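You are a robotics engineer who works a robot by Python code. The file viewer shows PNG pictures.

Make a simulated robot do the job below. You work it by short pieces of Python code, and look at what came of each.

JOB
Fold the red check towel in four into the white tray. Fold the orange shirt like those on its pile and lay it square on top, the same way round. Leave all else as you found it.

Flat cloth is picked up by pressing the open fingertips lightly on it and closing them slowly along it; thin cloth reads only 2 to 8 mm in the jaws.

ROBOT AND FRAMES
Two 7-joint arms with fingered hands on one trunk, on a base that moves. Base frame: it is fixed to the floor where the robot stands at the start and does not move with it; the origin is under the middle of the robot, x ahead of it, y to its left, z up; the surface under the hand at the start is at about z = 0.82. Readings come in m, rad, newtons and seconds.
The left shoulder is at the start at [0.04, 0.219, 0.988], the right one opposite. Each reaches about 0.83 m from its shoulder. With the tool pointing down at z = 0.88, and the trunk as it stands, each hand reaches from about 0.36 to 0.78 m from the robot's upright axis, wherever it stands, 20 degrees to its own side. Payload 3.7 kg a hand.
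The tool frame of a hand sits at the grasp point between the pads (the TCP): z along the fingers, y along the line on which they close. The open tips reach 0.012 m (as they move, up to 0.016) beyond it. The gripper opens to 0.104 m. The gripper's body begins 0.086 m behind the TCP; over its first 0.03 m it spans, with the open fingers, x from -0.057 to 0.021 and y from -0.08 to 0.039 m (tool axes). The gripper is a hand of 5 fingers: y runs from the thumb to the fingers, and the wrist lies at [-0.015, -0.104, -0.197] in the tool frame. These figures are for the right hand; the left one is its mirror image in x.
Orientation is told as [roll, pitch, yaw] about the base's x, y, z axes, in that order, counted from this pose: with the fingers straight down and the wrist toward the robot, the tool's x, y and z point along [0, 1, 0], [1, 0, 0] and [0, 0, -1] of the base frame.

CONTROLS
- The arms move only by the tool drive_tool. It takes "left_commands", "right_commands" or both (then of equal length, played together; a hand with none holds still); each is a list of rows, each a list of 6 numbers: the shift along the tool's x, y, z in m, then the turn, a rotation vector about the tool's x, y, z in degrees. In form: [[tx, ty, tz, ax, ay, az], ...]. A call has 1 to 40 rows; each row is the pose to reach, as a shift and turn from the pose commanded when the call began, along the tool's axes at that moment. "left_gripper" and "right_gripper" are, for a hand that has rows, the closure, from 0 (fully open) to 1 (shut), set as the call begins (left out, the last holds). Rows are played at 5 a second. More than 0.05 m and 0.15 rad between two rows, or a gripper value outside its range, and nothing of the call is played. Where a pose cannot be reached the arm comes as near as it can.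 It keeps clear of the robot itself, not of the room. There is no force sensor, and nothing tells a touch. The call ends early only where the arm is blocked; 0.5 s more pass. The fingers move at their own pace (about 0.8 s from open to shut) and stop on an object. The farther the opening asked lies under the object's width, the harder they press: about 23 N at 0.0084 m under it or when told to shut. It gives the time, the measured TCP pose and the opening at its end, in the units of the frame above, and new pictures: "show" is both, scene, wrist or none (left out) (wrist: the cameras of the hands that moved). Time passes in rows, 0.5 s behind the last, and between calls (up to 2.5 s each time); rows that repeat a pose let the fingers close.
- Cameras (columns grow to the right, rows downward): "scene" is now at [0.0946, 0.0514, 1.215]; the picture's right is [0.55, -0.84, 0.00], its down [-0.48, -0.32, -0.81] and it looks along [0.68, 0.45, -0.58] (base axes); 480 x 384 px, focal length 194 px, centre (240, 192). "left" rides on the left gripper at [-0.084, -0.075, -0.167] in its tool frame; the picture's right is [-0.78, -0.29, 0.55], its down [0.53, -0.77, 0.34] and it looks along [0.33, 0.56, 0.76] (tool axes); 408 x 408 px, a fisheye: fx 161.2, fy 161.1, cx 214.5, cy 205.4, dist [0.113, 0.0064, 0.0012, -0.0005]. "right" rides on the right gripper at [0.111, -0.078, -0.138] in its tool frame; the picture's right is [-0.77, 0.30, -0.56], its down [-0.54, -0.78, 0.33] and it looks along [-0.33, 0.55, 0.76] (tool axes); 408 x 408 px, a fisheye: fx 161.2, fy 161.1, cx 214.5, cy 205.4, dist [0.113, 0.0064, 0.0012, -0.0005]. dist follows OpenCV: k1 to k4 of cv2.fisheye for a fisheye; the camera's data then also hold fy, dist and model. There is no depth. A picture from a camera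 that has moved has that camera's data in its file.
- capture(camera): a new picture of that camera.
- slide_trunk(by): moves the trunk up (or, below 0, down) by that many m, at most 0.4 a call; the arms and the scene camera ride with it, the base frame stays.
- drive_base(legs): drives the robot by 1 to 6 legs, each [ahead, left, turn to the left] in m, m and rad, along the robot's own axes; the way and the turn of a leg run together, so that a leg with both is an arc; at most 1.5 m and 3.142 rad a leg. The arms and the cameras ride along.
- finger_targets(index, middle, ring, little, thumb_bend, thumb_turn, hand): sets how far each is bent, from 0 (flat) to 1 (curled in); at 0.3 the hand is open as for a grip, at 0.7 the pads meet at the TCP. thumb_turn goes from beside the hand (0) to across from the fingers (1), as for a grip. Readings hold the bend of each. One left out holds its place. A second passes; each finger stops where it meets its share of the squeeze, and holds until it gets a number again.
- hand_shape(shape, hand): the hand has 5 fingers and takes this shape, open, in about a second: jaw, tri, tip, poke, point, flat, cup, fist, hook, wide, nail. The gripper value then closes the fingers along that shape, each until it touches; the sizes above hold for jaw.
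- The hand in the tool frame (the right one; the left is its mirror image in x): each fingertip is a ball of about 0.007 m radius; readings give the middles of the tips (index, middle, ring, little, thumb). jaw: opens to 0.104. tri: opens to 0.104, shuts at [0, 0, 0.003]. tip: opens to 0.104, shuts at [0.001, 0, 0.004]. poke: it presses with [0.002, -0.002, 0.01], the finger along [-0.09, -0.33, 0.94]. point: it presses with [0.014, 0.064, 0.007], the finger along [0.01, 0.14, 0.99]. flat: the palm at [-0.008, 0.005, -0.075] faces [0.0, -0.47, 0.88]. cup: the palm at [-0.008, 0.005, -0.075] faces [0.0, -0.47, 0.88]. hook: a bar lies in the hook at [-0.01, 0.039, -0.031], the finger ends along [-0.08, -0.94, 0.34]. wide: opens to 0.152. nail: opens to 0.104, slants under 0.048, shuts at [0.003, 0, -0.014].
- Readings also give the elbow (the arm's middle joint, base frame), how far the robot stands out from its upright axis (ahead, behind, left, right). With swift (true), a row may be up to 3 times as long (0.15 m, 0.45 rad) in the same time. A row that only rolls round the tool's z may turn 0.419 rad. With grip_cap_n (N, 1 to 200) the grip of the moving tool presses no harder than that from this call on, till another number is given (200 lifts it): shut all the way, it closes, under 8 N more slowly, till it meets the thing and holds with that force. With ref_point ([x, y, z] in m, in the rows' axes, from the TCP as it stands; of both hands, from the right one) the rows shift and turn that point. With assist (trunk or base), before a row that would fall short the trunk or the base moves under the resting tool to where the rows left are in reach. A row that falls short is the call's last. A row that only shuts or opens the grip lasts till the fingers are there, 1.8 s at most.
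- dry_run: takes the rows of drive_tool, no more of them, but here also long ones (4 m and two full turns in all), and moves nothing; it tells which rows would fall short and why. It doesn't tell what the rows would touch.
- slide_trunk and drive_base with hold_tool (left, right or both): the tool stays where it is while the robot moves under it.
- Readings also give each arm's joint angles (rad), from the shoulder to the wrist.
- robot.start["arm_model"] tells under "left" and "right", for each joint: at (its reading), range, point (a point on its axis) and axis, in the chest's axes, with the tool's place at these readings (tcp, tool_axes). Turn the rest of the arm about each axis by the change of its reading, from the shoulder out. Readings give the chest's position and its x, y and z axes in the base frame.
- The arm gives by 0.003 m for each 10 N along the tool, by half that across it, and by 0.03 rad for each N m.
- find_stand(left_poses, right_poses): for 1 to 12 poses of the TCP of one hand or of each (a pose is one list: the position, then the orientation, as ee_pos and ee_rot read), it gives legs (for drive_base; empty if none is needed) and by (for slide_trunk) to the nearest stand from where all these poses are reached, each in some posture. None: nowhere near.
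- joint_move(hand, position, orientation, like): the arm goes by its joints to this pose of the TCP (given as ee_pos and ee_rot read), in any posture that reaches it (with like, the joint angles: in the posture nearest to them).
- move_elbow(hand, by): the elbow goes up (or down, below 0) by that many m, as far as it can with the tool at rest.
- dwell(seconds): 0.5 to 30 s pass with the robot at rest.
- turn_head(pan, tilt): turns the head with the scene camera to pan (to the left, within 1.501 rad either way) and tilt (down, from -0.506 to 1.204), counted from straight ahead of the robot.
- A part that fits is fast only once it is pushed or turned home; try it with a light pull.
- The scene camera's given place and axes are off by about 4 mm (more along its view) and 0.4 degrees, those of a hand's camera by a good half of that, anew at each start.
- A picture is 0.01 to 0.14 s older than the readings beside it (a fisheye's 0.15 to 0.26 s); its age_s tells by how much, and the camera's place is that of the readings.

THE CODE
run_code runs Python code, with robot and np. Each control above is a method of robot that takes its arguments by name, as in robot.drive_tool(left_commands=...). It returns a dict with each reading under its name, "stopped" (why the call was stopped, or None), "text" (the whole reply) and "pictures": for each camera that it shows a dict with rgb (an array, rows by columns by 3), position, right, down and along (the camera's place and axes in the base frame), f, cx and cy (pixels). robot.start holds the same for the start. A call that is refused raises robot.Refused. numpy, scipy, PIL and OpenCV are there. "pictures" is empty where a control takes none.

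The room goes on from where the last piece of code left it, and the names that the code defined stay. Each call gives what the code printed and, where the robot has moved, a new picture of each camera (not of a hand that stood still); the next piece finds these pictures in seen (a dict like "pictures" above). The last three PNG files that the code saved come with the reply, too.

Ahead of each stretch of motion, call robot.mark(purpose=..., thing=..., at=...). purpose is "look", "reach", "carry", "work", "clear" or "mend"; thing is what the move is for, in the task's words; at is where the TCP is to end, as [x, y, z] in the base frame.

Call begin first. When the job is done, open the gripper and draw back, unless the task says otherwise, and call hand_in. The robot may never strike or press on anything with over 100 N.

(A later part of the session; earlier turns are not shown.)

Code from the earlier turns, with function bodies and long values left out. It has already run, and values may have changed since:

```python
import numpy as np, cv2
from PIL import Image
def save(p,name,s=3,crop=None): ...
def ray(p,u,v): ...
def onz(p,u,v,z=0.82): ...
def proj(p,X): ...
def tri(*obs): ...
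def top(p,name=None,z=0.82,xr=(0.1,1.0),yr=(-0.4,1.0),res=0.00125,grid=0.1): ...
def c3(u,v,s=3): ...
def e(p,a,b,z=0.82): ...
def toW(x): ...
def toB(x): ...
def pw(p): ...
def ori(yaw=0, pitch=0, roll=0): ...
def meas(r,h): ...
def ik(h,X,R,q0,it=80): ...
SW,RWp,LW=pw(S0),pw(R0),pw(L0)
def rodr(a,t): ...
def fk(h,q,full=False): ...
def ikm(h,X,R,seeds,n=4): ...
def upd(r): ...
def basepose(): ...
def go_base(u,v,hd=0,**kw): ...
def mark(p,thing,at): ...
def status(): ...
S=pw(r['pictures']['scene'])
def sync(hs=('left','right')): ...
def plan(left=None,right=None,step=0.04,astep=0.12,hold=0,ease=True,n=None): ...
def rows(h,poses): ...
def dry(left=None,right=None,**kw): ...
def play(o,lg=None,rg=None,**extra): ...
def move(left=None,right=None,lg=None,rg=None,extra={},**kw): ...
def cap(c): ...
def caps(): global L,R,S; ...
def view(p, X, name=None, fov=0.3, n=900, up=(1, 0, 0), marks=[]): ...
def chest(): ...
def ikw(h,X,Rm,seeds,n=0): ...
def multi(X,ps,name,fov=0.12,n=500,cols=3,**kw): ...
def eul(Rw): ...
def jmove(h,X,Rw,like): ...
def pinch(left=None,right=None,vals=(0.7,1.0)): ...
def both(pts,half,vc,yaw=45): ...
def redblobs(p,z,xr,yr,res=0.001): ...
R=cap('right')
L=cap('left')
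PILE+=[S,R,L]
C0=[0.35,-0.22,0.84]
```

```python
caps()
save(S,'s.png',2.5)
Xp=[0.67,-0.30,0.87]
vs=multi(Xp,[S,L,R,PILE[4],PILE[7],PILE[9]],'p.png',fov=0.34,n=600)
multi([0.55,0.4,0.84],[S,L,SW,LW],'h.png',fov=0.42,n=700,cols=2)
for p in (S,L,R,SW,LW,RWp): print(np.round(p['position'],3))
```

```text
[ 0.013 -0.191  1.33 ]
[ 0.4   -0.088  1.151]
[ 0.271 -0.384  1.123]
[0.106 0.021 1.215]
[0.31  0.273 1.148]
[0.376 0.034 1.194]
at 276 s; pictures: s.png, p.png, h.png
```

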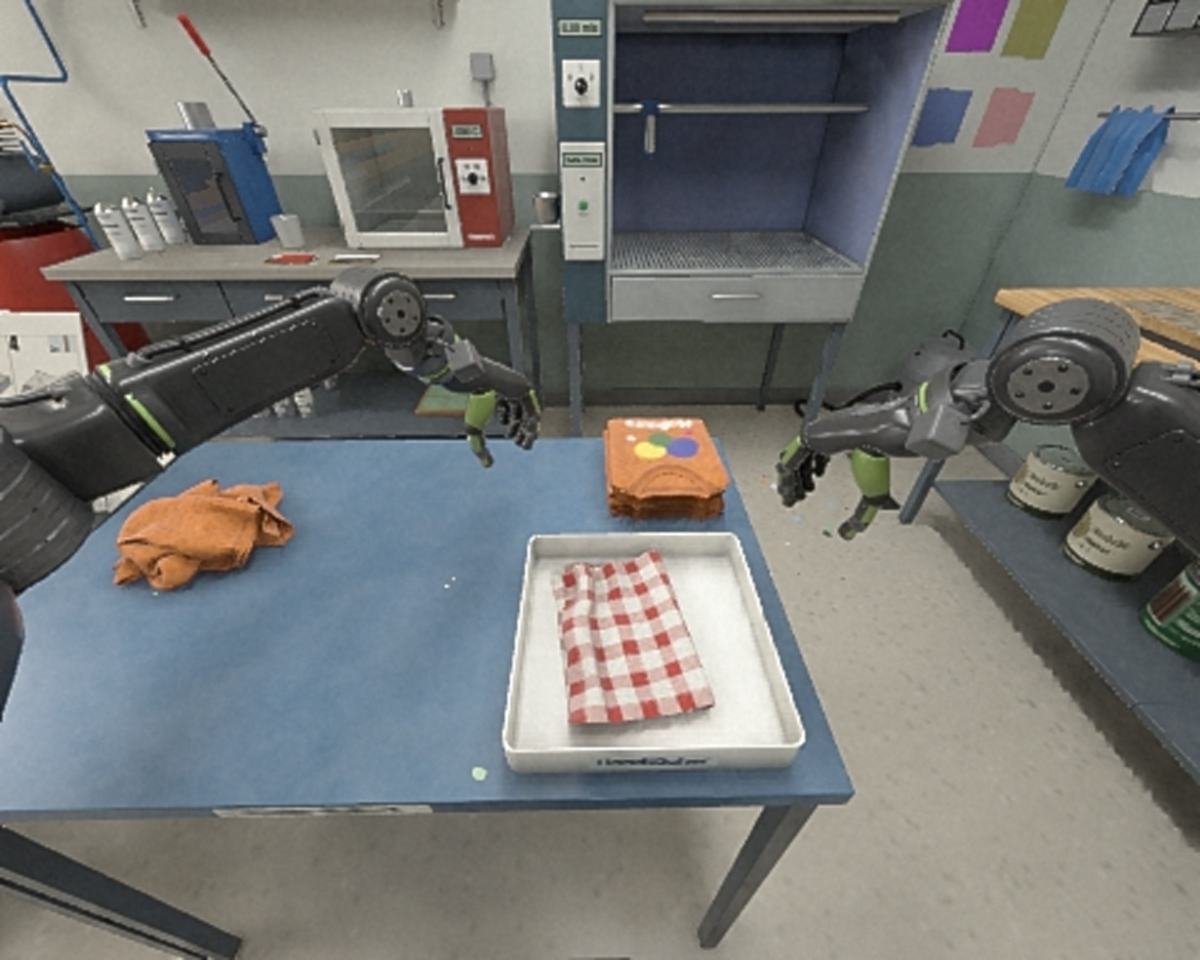

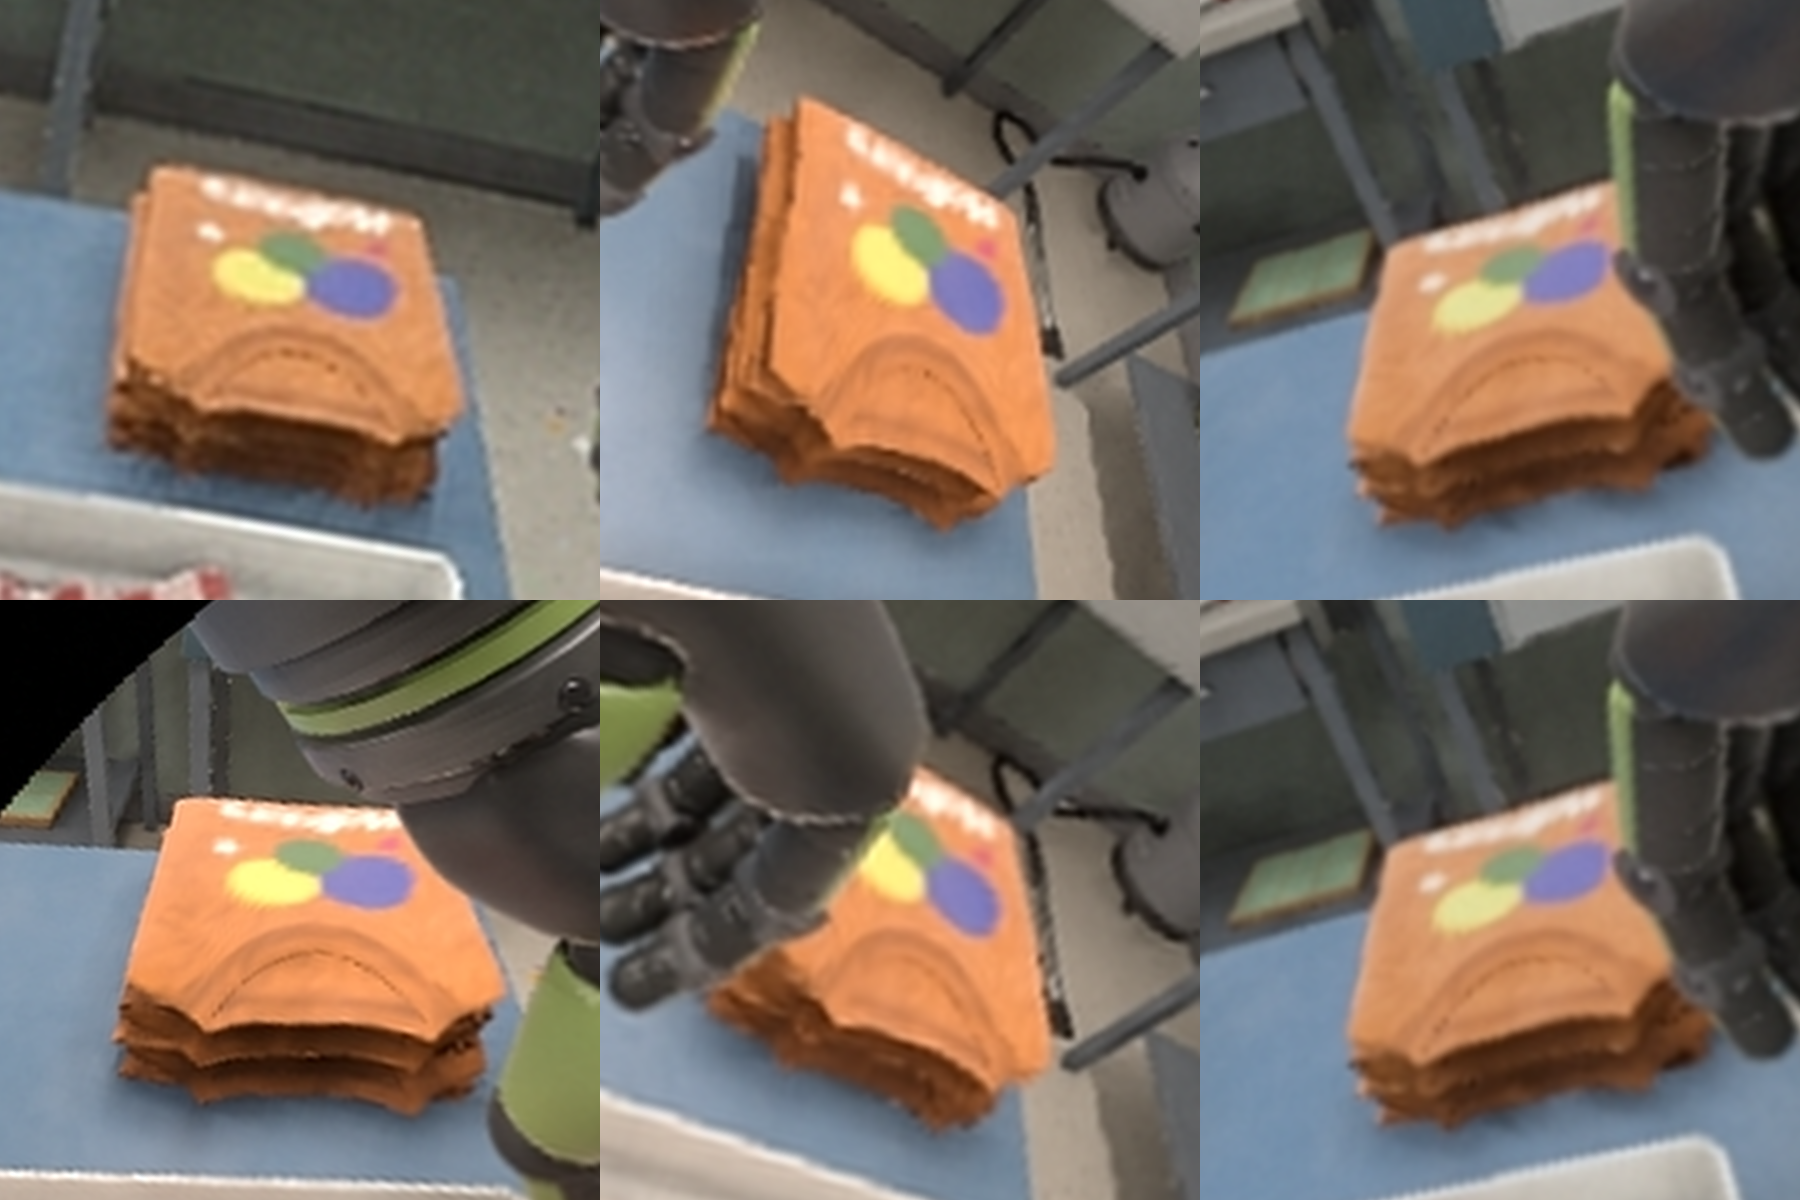

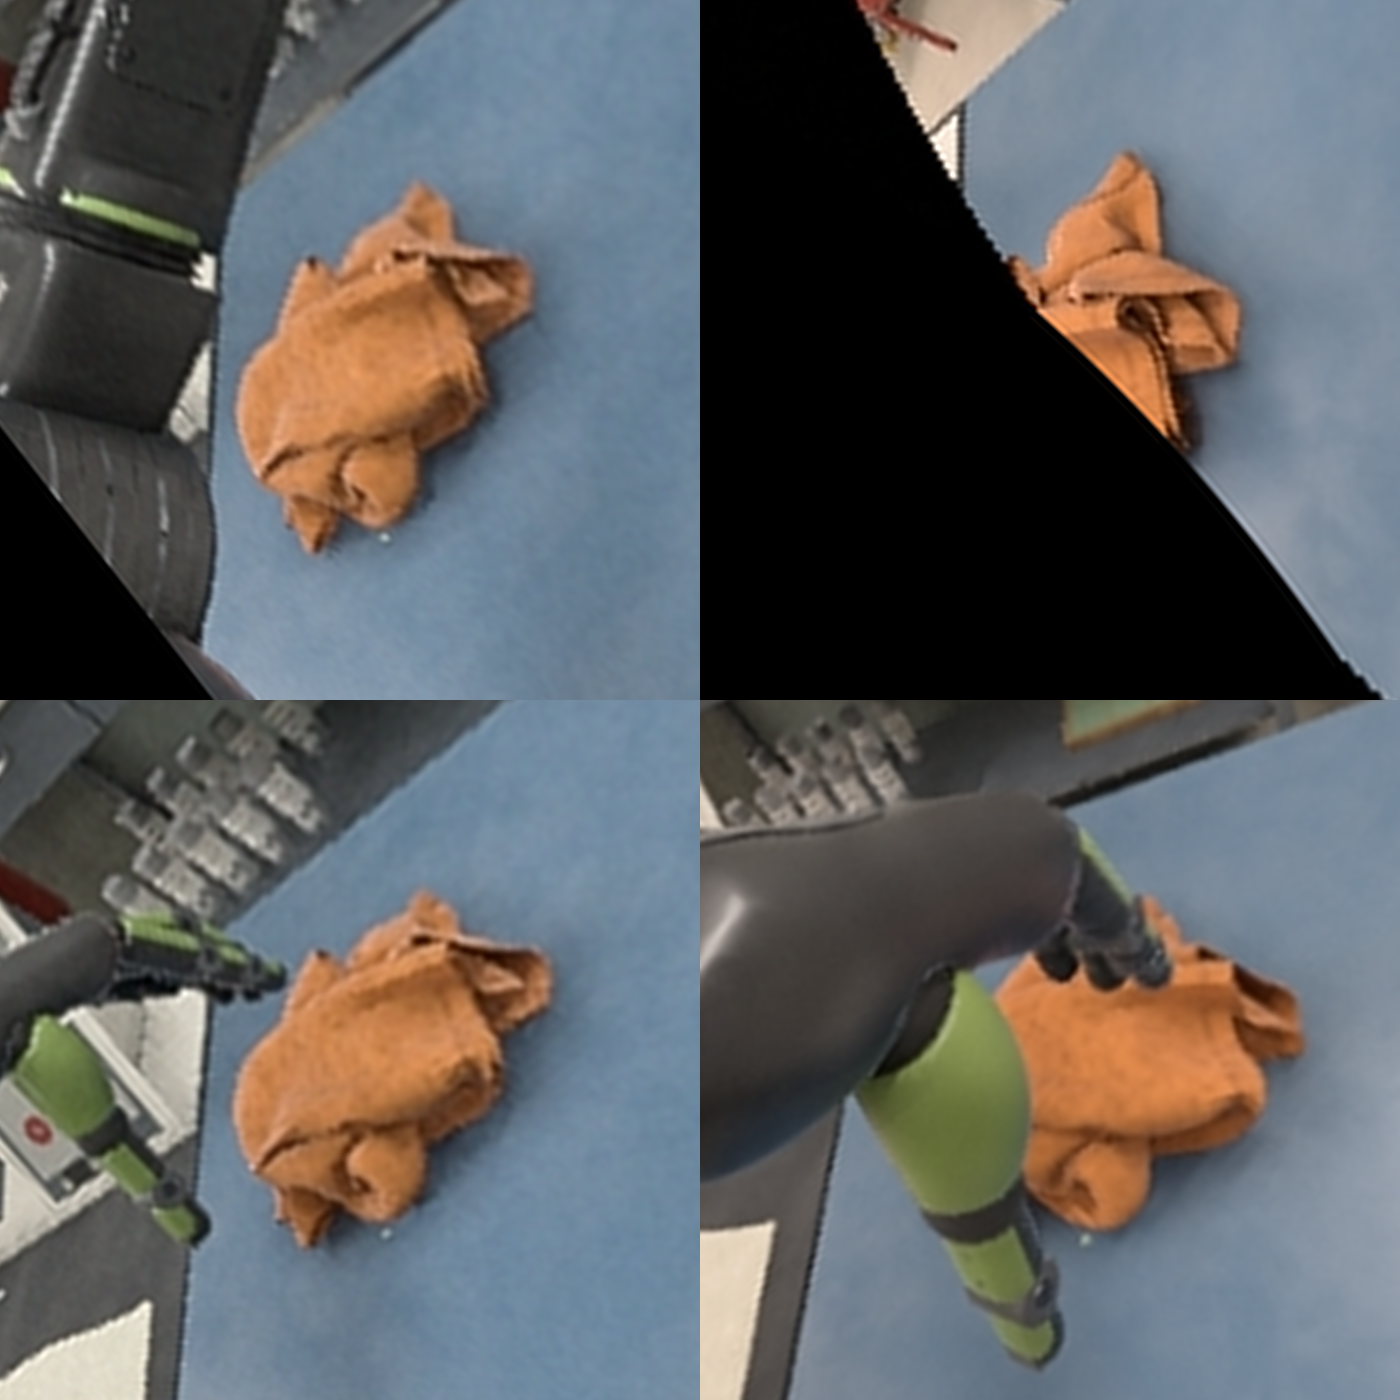

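```python
vS,vL,vR,v4,v7,v9=vs
# corners: far-left, near-left shoulder, left collar tip, right collar tip, near-right shoulder, far-right
pts={'FL':[(vS,152,167),(vL,201,97),(vR,187,250),(v4,175,199)],
'NL':[(vS,125,355),(vL,171,372),(vR,150,434),(v4,126,380)],
'CL':[(vS,205,410),(vL,235,450),(vR,217,465),(v4,208,431)],
'CR':[(vS,393,443),(vL,403,497),(vR,428,416),(v4,437,439)],
'NR':[(vS,460,412),(vL,453,470),(v4,502,395)],
'FR':[(vS,417,217),(vL,413,217)]}
for k,o in pts.items(): print(k,tri(*o), tri(o[1],o[-1]) if len(o)>2 else '')
ims=[top(p,z=0.885,xr=(0.53,0.82),yr=(-0.44,-0.15),res=0.0005,grid=0.05) for p in (S,L,PILE[4])]
Image.fromarray(np.hstack(ims)).save('t.png')
view(L,[0.67,-0.24,0.86],'l.png',fov=0.26,n=1000,up=(0,0,1))
view(PILE[4],[0.6,-0.3,0.86],'n.png',fov=0.24,n=1000,up=(0,0,1))
```

```text
FL (array([ 0.7789, -0.2139,  0.8725]), [0.0085, 0.0084, 0.0071, 0.0018]) (array([ 0.7722, -0.2162,  0.8809]), [0.003, 0.003])
NL (array([ 0.5895, -0.2172,  0.8717]), [0.0096, 0.0067, 0.0044, 0.0011]) (array([ 0.5864, -0.2203,  0.877 ]), [0.0023, 0.0023])
CL (array([ 0.5615, -0.2573,  0.8686]), [0.0059, 0.0057, 0.0051, 0.0022]) (array([ 0.5628, -0.2604,  0.8705]), [0.0021, 0.0021])
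CR (array([ 0.5613, -0.3574,  0.8709]), [0.0086, 0.0085, 0.0078, 0.0036]) (array([ 0.5654, -0.3626,  0.8724]), [0.0031, 0.0031])
NR (array([ 0.5814, -0.3876,  0.8852]), [0.0061, 0.0048, 0.0042]) (array([ 0.5872, -0.395 ,  0.8811]), [0.0023, 0.0023])
FR (array([ 0.7496, -0.3686,  0.8961]), [0.0042, 0.0042])
at 276 s; pictures: t.png, l.png, n.png
```

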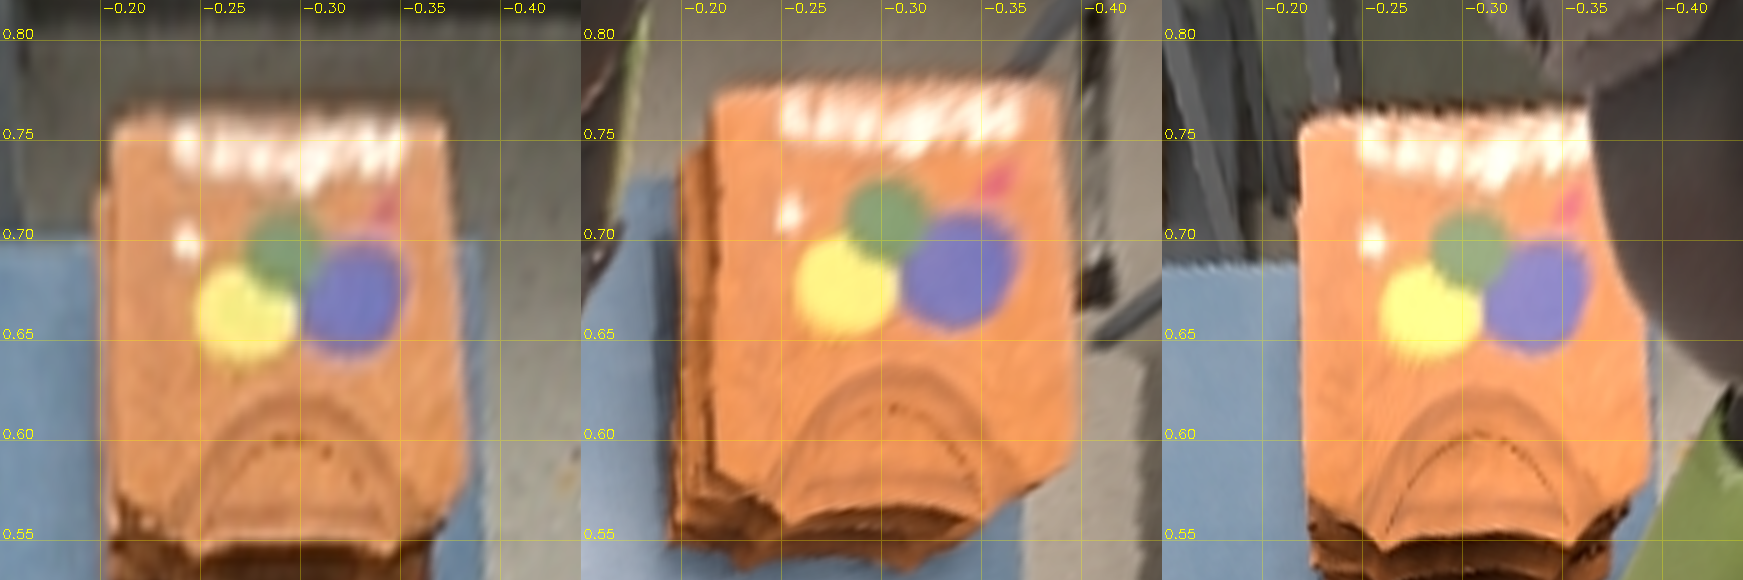

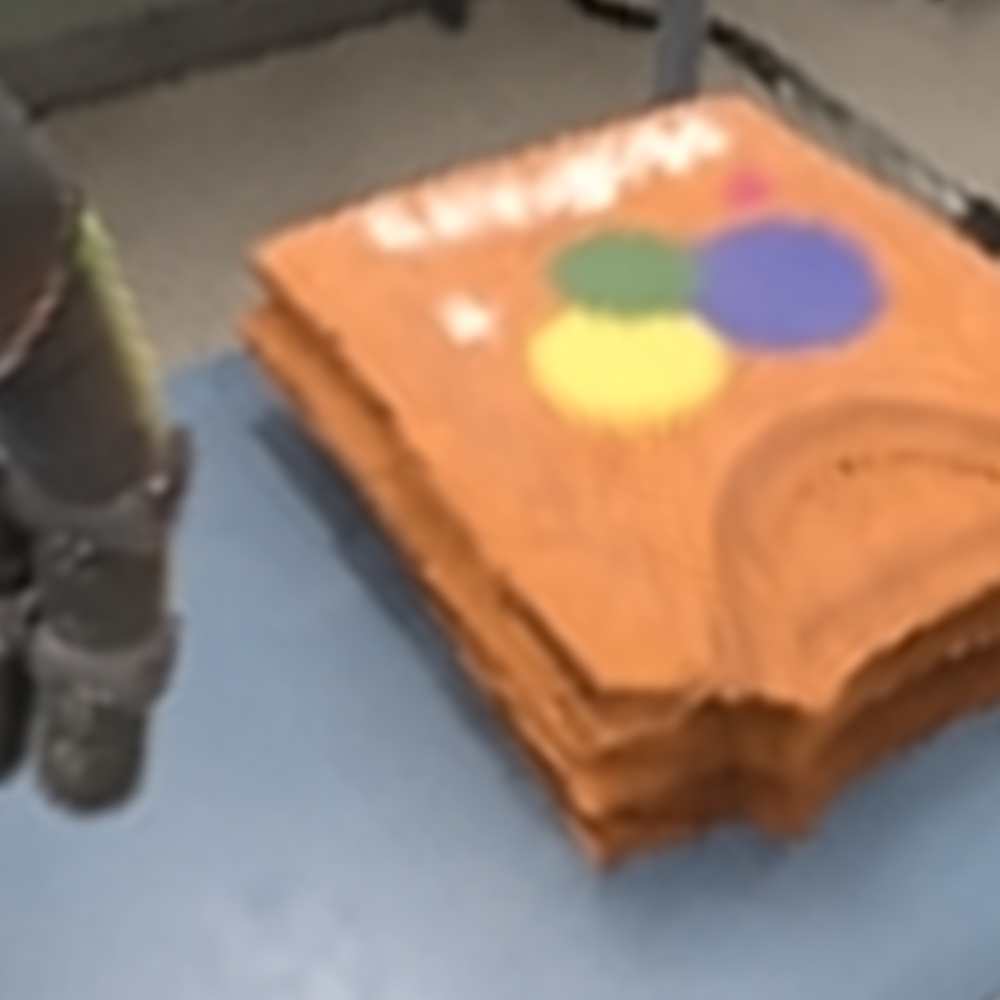

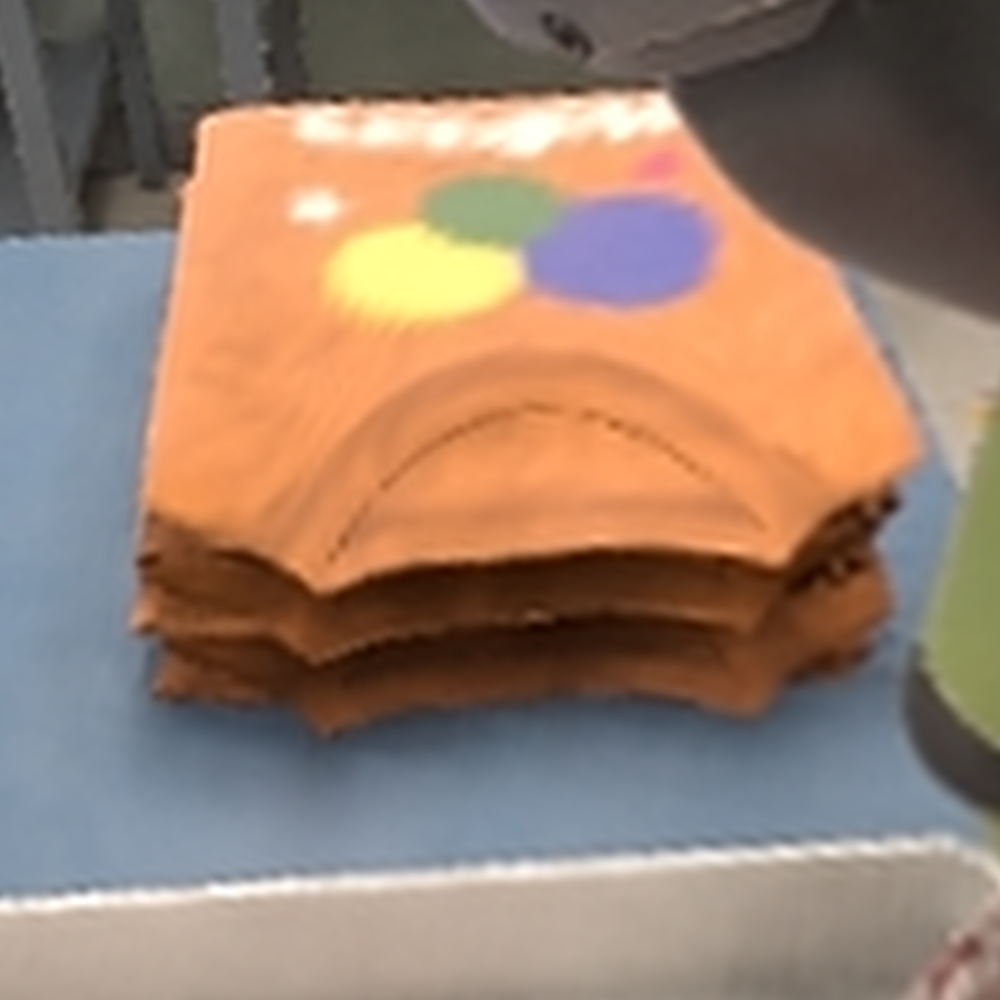

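```python
PILE+= [S,L,R]
mark('reach','orange shirt',[0.52,0.30,0.99])
go_base(-0.09,0.19,0); sync(); caps()
HEAP=[S,L,R]
save(S,'s.png',2.5)
multi([0.55,0.39,0.85],[S,L,R],'h.png',fov=0.36,n=900,cols=2)
print(status())
```

```text
base [-0.091  0.189  0.   ]
left [0.5275 0.3035 0.9897] yaw -44.9 pitch -0.1 roll -0.1 open 0.0414 q [ 1.72  0.56 -1.55  1.25  1.71 -1.06 -0.09] elb [0.23 0.56 1.15]
right [ 0.3887 -0.036   0.9996] yaw 35.2 pitch -0.1 roll -0.1 open 0.0476 q [ 1.29  1.04 -0.89  1.94  1.44 -1.39  0.21] elb [ 0.12 -0.29  1.07]
chest [-0.086  0.192  1.107] t 279.2
None
at 279 s; pictures: scene, right, left, s.png, h.png
```

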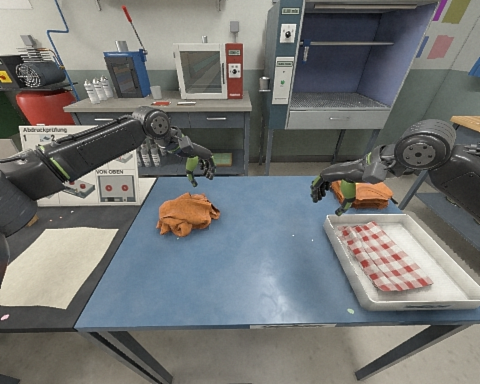

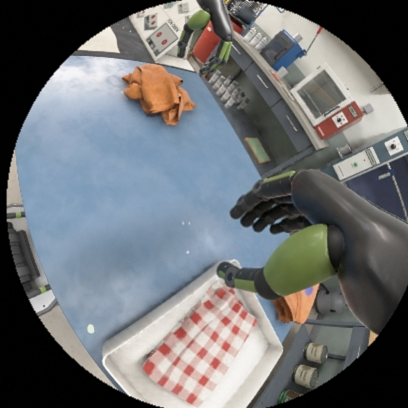

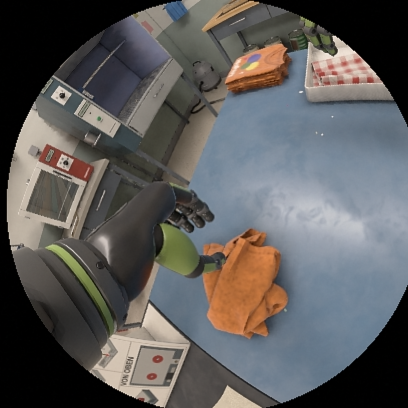

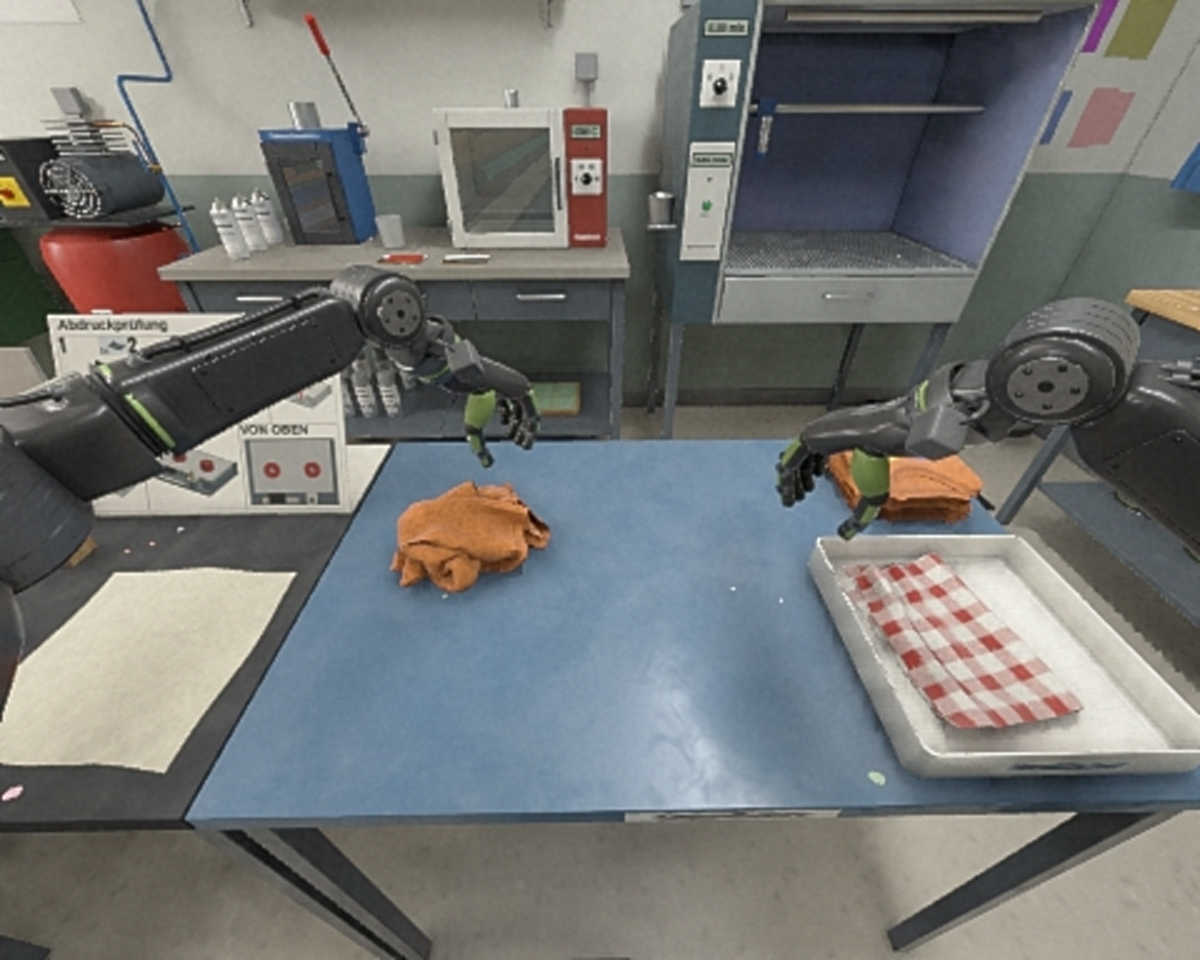

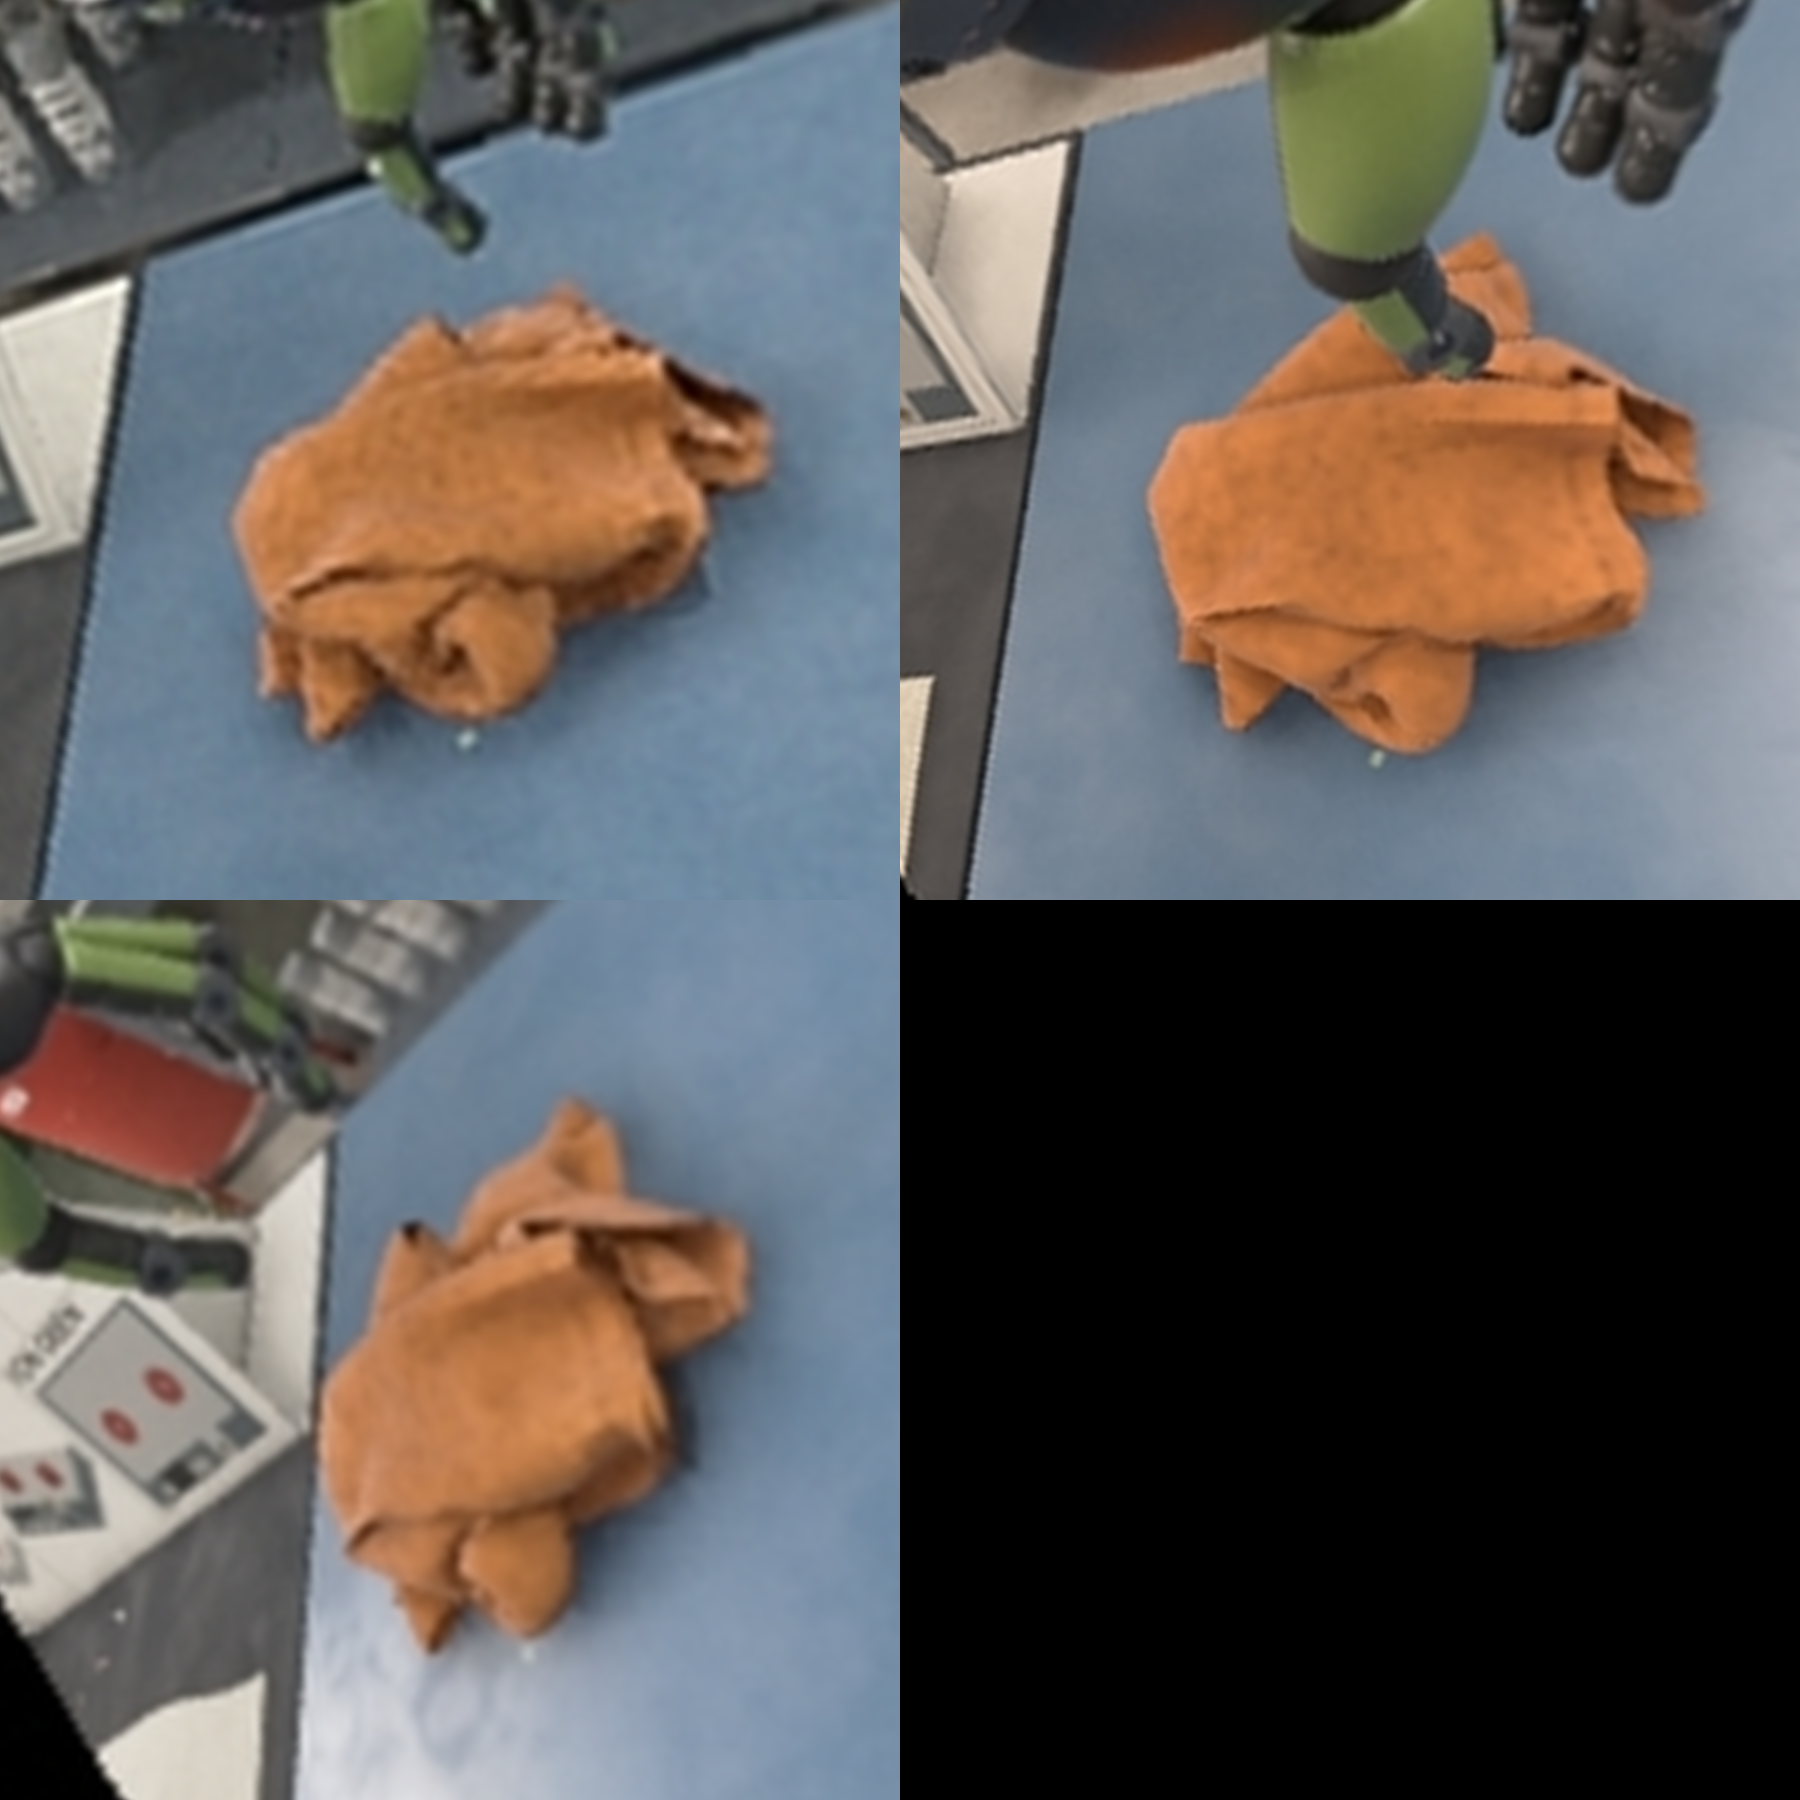

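```python
vs=multi([0.55,0.32,0.85],[PILE[-2],L,R,S,PILE[7],RWp],'h.png',fov=0.22,n=600,cols=3,up=(0,0,1))
```

```text
at 279 s; pictures: h.png
```

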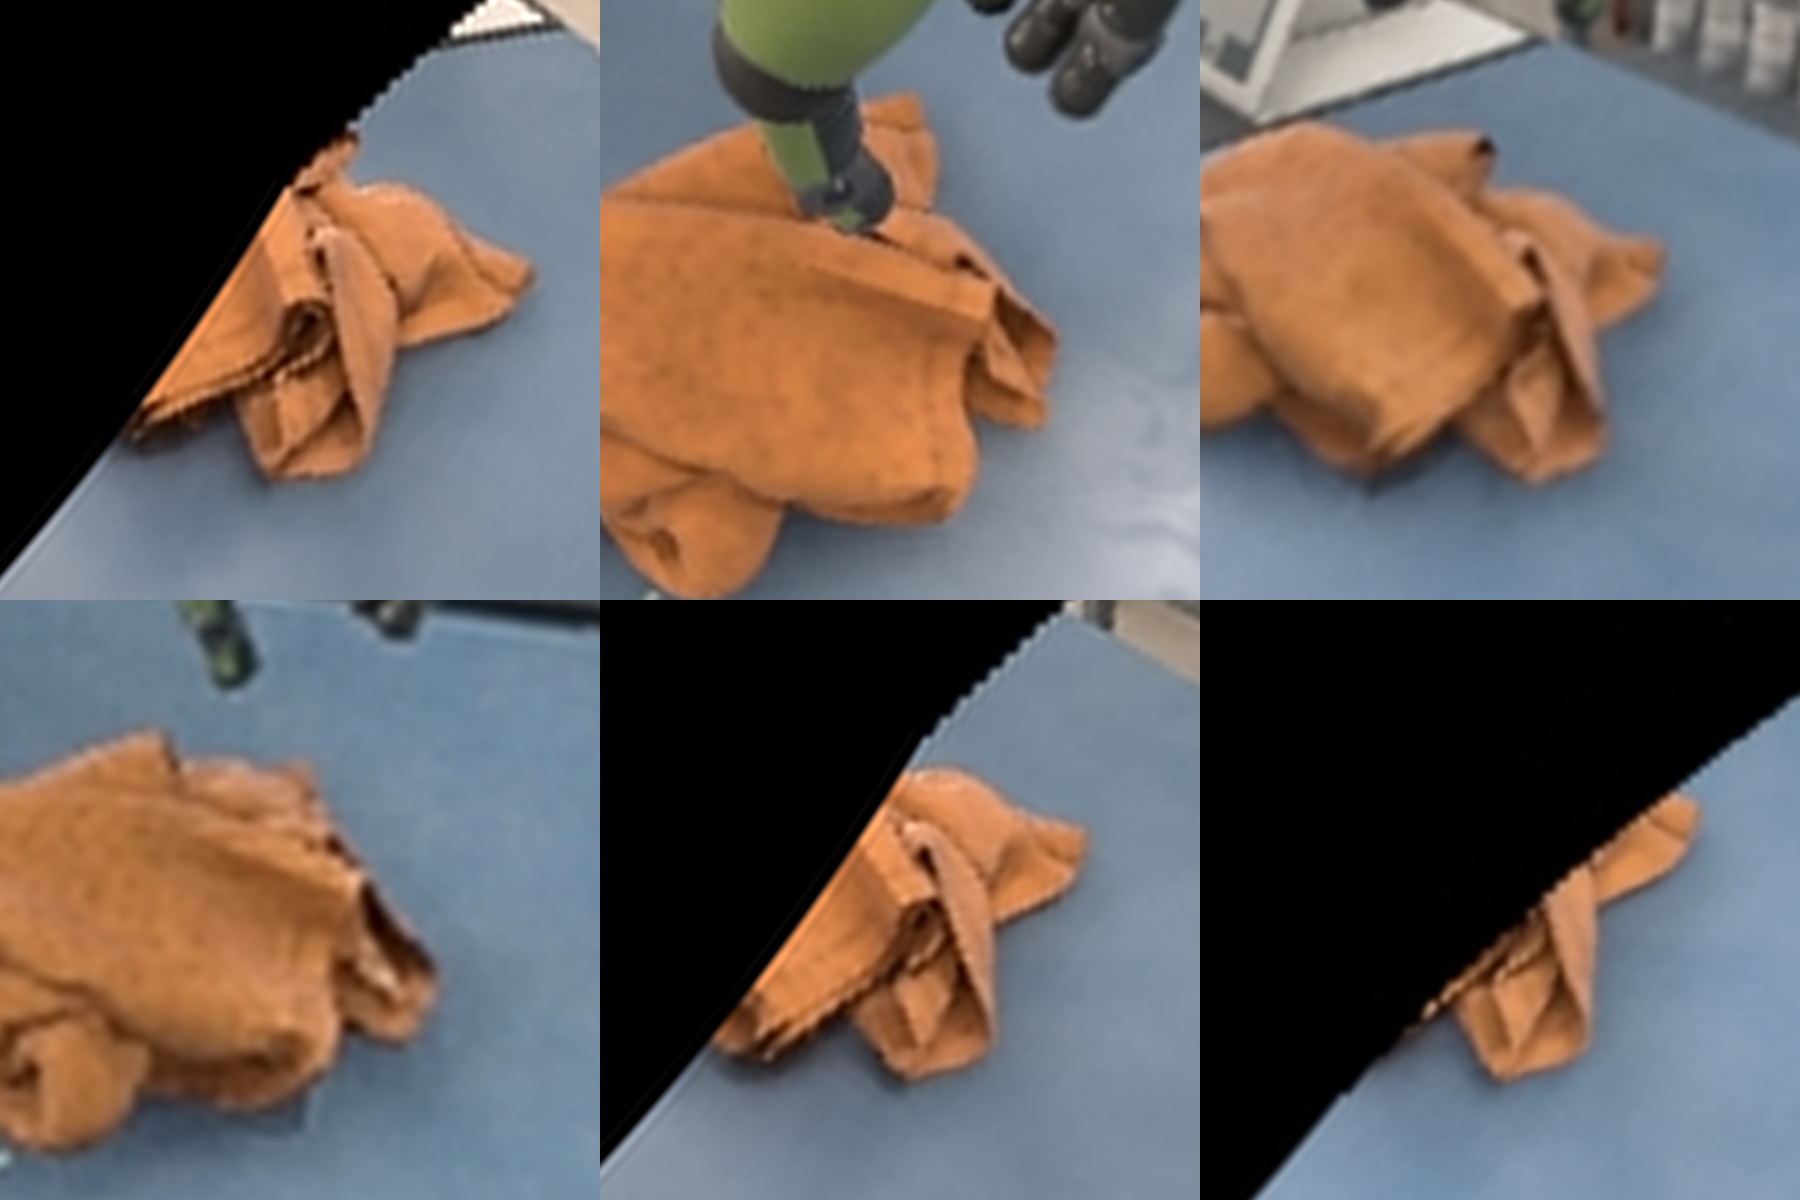

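```python
va,vb,vc_,vd,ve,vf=vs
print('ridge end top',tri((va,305,300),(vb,392,287),(vc_,338,297),(vd,358,277)))
print('near hem end',tri((va,140,415),(vb,355,490),(vc_,180,430),(ve,160,440)))
print('loop tip',tri((va,272,480),(vb,440,428),(vc_,335,480),(ve,312,478)))
print('loop top',tri((va,322,232),(vb,362,258),(vc_,322,235)))
print('tab',tri((va,532,265),(vb,315,95),(vc_,462,243)))
vs2=multi([0.49,0.37,0.85],[L,R,S,LW,SW,PILE[-3]],'h.png',fov=0.16,n=600,cols=3,up=(0,0,1))
top(L,'t.png',z=0.87,xr=(0.38,0.70),yr=(0.22,0.56),res=0.0004,grid=0.05);
```

```text
ridge end top (array([0.5448, 0.2926, 0.8701]), [0.0029, 0.007, 0.0027, 0.0048])
near hem end (array([0.4801, 0.2923, 0.8395]), [0.0025, 0.0066, 0.0042, 0.0048])
loop tip (array([0.5181, 0.2622, 0.8211]), [0.0006, 0.0017, 0.0017, 0.0017])
loop top (array([0.5486, 0.301 , 0.889 ]), [0.0027, 0.002, 0.0042])
tab (array([0.653 , 0.3325, 0.8329]), [0.0013, 0.0029, 0.0039])
at 279 s; pictures: h.png, t.png
```

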